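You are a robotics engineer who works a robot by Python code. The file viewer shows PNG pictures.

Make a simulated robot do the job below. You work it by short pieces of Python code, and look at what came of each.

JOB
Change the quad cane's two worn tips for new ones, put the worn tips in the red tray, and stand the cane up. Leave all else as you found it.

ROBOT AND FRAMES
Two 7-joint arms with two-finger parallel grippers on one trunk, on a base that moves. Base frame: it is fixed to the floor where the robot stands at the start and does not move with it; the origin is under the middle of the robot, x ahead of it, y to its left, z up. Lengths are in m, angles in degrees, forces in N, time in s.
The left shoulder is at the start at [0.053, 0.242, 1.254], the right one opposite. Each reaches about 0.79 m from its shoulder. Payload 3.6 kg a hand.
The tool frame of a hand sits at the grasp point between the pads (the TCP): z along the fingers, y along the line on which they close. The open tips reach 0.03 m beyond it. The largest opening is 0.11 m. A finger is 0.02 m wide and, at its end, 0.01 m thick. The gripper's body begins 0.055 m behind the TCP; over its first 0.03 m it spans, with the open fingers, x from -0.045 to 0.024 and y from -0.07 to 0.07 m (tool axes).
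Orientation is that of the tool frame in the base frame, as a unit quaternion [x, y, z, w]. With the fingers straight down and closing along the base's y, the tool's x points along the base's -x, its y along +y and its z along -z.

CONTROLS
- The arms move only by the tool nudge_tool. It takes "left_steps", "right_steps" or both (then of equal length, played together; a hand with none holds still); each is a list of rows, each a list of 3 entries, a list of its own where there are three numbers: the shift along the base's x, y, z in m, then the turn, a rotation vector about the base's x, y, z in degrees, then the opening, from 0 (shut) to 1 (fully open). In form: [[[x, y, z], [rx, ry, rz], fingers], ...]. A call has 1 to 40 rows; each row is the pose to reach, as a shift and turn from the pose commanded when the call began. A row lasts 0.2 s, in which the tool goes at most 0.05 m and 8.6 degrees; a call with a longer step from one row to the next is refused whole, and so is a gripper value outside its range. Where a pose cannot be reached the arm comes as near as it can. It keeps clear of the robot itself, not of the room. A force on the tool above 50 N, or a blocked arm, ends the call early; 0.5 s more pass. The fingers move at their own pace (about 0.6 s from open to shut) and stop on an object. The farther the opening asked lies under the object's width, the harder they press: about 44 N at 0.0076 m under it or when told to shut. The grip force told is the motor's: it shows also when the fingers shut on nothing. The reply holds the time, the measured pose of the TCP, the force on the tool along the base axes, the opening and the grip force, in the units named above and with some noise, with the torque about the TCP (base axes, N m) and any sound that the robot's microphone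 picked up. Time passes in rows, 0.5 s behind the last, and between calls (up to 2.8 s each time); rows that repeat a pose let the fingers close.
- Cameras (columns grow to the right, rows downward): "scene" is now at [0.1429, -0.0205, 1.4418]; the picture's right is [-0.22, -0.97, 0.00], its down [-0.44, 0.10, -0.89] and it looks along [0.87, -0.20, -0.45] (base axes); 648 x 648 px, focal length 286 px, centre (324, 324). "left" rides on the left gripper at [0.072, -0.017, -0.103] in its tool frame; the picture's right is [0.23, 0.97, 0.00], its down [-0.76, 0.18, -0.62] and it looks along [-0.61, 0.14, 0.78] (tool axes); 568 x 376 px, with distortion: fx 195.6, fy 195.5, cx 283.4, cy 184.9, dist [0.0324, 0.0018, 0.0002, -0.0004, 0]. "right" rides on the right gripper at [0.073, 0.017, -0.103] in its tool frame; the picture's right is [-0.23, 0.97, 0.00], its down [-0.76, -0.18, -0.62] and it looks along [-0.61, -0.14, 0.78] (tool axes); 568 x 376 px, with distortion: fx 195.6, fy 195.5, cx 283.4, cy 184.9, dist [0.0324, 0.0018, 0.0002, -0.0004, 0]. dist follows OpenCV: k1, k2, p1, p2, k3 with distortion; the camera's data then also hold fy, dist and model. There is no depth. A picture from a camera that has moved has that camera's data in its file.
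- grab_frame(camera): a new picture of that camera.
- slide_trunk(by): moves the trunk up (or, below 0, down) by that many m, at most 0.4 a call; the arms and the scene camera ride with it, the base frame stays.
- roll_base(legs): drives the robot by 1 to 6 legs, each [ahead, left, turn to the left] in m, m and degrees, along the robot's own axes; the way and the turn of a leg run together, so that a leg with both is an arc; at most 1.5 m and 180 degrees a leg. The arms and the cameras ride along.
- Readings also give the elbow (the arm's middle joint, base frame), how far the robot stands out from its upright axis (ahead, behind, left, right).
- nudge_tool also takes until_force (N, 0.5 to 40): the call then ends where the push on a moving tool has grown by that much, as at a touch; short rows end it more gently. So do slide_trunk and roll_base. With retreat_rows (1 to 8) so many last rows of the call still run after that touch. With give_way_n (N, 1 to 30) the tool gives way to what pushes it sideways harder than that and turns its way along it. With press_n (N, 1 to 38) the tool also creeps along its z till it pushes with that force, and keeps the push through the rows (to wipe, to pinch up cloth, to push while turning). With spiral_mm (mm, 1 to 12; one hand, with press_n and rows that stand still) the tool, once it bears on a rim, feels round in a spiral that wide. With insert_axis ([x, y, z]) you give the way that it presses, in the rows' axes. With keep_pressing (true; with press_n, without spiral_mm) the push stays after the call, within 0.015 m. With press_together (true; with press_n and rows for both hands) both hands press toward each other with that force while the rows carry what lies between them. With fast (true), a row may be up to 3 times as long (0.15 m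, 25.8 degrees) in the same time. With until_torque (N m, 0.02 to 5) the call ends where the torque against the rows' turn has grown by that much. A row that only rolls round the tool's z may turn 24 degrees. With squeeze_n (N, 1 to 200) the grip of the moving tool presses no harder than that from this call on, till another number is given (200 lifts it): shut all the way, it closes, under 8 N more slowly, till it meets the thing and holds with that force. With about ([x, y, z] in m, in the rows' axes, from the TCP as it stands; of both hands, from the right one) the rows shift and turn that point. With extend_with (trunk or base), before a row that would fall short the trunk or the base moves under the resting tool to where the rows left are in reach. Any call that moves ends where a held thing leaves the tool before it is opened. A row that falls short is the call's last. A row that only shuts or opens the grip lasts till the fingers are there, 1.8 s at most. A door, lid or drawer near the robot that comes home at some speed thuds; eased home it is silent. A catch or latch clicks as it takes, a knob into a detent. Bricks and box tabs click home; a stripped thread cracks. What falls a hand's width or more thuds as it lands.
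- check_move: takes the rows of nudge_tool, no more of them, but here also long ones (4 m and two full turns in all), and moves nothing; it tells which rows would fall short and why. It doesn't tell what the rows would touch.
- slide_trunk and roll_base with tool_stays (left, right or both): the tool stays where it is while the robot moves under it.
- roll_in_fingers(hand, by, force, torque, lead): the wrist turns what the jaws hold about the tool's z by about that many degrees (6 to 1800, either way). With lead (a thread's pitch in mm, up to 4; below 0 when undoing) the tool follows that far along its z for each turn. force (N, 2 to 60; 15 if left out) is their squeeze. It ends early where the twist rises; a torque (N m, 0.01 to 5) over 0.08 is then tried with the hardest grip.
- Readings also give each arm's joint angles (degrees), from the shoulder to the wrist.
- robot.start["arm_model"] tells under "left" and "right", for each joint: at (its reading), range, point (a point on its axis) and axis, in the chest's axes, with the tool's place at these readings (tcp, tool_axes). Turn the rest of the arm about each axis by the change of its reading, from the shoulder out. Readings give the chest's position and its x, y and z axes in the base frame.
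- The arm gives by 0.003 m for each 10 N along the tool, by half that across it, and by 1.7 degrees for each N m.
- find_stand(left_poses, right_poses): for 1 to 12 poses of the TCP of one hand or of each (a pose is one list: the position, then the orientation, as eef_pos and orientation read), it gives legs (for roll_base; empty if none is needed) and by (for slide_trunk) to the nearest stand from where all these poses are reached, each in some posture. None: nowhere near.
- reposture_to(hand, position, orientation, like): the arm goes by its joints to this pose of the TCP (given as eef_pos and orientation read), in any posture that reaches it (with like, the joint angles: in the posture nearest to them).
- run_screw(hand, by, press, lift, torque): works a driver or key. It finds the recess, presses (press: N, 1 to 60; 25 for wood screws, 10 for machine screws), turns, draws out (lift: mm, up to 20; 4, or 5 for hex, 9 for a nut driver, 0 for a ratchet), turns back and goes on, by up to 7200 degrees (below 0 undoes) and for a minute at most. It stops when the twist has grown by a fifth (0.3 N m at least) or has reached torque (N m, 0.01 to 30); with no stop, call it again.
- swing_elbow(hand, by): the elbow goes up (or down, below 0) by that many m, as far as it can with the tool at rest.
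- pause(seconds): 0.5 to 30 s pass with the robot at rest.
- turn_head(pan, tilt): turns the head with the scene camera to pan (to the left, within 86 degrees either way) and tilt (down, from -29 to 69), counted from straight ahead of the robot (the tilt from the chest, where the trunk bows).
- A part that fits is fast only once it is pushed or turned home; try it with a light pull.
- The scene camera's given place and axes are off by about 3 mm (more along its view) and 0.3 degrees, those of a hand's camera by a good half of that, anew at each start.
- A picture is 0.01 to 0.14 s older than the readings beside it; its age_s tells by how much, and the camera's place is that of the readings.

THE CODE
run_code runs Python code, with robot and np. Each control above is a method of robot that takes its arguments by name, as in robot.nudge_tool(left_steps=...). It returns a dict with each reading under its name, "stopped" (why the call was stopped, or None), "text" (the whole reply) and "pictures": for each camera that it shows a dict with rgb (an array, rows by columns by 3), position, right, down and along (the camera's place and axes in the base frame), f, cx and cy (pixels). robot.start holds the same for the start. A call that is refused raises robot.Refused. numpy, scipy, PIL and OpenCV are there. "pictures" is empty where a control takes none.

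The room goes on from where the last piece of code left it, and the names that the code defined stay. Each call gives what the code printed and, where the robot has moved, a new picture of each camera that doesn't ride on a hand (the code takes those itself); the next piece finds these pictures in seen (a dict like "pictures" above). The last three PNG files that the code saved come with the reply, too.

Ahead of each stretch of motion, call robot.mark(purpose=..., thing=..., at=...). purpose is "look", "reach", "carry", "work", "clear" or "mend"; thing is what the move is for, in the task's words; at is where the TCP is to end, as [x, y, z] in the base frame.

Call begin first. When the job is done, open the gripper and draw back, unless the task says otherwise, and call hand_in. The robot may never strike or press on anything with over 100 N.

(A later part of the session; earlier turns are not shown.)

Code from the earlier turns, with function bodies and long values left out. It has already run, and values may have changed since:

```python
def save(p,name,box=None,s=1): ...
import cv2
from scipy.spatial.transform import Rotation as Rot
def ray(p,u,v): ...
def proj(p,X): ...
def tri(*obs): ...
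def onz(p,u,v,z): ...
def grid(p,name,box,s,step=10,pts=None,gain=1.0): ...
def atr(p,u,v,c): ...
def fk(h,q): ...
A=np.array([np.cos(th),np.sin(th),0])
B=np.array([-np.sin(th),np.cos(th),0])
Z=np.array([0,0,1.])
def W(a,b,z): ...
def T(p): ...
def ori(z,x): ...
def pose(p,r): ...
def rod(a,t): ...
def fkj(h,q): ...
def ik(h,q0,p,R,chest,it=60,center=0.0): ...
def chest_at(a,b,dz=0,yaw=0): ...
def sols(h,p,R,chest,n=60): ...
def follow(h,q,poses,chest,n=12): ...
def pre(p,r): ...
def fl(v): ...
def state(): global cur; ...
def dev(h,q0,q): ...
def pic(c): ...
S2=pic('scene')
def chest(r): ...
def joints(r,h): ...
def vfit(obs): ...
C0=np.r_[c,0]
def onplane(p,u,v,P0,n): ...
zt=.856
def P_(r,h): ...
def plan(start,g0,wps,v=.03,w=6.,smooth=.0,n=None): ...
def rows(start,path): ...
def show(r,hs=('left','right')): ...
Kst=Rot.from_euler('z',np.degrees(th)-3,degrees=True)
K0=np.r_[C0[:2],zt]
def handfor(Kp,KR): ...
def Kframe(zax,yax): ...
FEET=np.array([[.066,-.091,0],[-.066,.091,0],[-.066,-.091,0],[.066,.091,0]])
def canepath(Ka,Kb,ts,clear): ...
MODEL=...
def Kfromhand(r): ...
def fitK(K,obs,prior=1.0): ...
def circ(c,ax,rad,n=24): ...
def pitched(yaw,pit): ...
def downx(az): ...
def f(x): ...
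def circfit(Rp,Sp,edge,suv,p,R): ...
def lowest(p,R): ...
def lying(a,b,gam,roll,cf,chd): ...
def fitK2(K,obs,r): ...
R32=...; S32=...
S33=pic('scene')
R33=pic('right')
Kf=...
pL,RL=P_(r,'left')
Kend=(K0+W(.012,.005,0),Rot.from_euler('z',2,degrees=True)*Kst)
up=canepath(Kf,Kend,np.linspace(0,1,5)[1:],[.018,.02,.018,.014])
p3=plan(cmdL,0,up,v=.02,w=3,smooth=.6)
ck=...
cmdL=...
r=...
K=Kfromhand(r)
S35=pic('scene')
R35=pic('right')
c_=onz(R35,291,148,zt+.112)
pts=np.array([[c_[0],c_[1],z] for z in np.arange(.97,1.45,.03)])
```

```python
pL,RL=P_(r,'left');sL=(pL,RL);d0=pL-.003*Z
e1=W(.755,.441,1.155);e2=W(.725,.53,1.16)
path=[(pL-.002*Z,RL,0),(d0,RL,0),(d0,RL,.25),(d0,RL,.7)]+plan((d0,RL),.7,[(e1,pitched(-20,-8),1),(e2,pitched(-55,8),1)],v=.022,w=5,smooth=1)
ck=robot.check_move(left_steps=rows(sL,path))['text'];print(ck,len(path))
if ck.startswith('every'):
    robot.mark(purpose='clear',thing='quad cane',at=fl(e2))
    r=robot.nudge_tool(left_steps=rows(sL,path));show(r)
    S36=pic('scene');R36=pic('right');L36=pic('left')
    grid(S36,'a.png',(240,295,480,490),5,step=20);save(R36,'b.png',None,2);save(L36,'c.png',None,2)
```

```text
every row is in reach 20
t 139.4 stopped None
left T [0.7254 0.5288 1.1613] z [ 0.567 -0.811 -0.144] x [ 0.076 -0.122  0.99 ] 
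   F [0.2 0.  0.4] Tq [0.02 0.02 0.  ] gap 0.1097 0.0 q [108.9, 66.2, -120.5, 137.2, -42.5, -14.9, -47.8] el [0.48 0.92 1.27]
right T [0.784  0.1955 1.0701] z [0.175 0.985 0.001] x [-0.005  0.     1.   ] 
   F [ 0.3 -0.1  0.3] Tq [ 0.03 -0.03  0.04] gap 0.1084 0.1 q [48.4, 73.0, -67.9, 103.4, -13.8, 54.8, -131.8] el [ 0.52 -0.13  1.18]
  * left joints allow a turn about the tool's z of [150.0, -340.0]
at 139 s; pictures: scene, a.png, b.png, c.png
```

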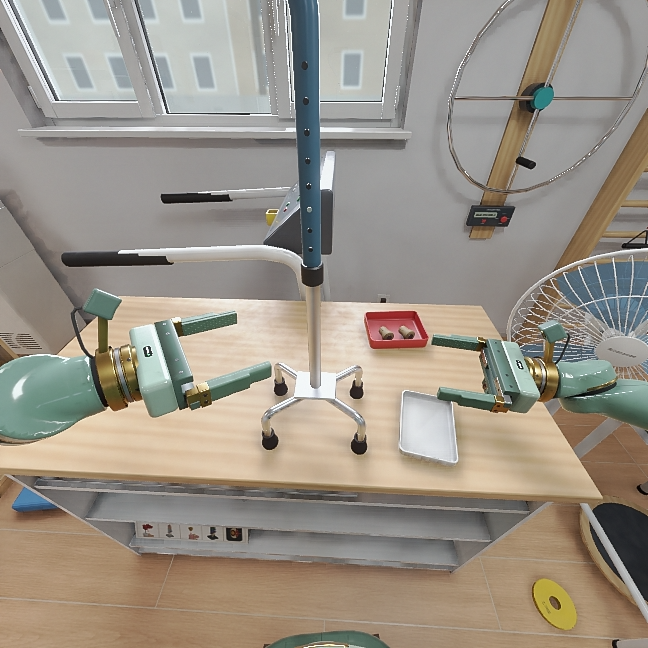

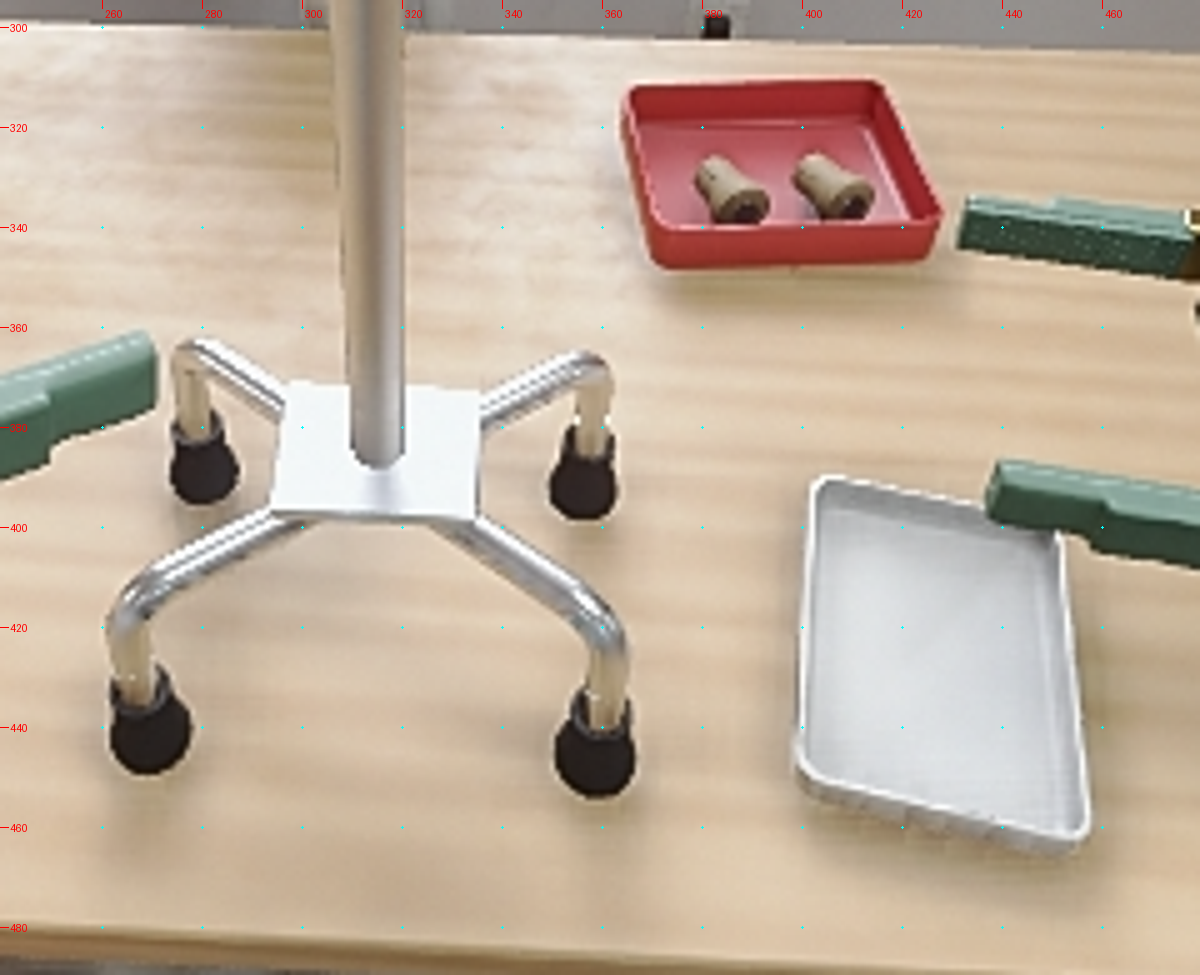

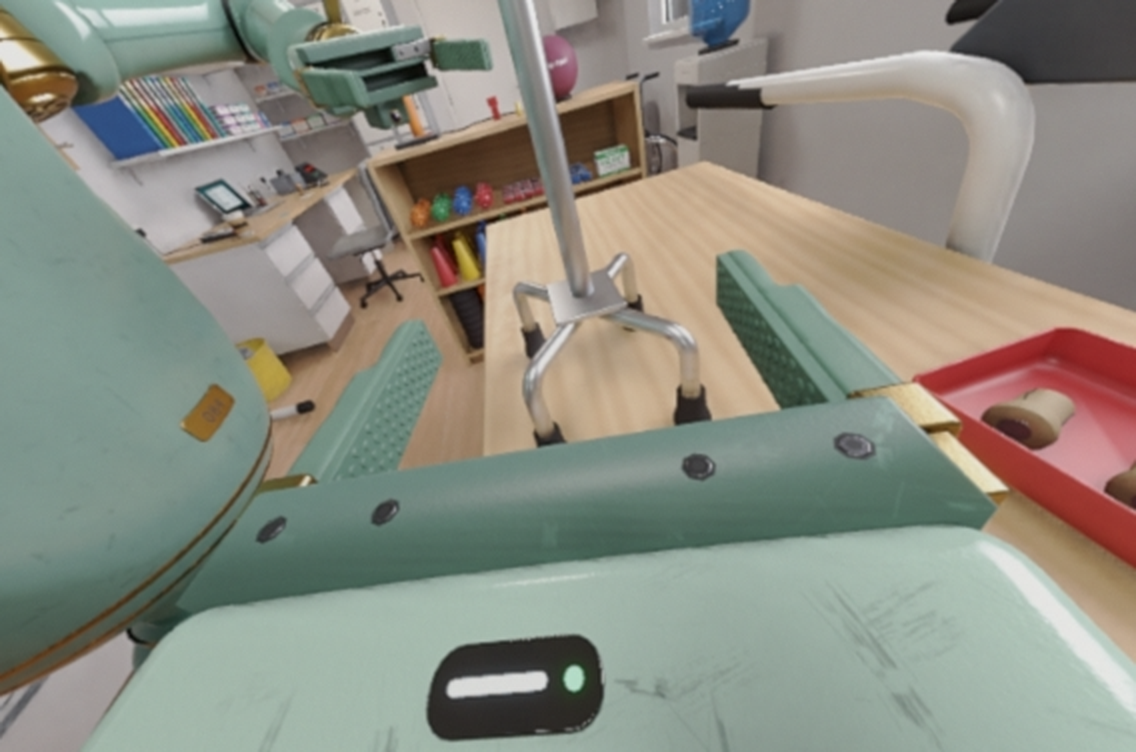

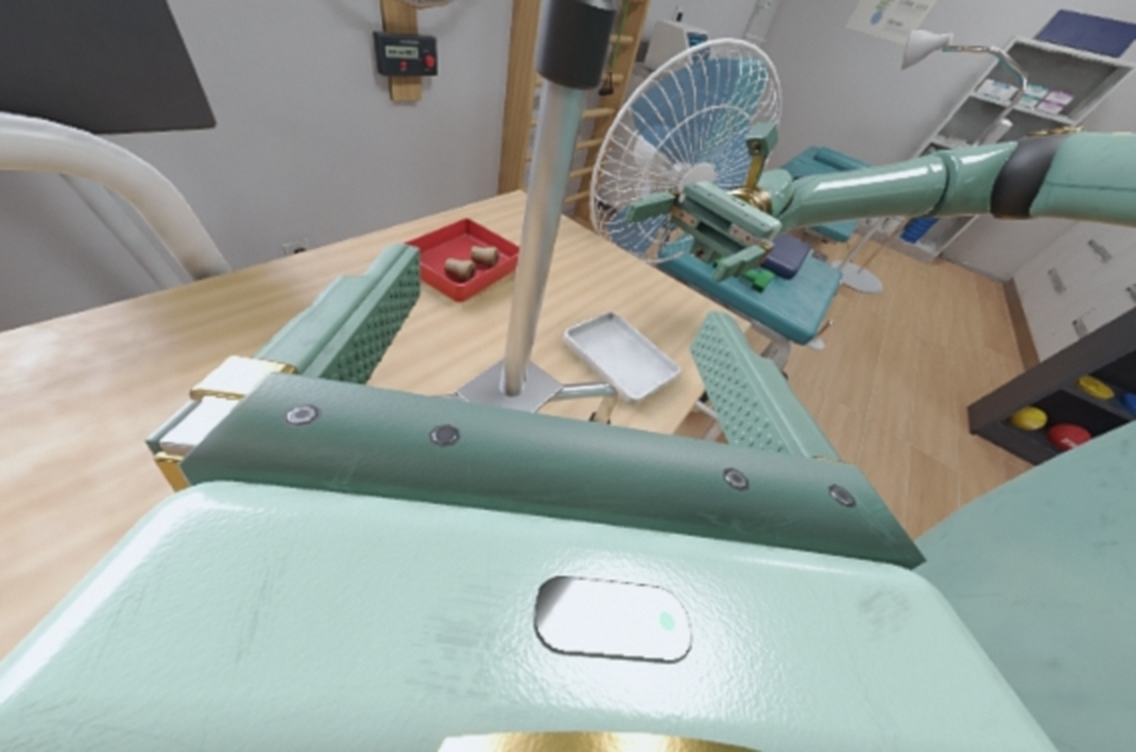

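```python
lo,e1_=vfit([(R36,291,146),(L36,256.5,194),(S36,315.3,385)]);hi,e2_=vfit([(R36,258.5,2),(L36,283,45),(S36,312.8,295)])
print(T([*lo,0]),T([*hi,0]),e1_,e2_,'moved',np.linalg.norm(lo-C0[:2]))
print('collar z',atr(L36,284,39,hi),'plate z',atr(R36,291,146,lo))
S37=pic('scene');print(np.abs(cv2.GaussianBlur(S37['rgb'].astype(float)-S36['rgb'],(5,5),0))[:460,260:380].max())
print('white tray shift',T(onz(S36,457.5,463.5,.878))-T(onz(S2,458.5,467,.878)))
```

```text
[0.8143 0.4264 0.    ] [0.8147 0.4265 0.    ] [ 0.0015  0.0016 -0.0011] [ 0.0006  0.0007 -0.0005] moved 0.007524112195266897
collar z [ 0.916  -0.0749  1.2054] plate z [ 0.9172 -0.0756  0.9703]
1.93359375
white tray shift [0.006  0.0008 0.    ]
at 139 s; pictures: none, as the robot has not moved
```

Request:
hand_in()

```text
Handed in.
```

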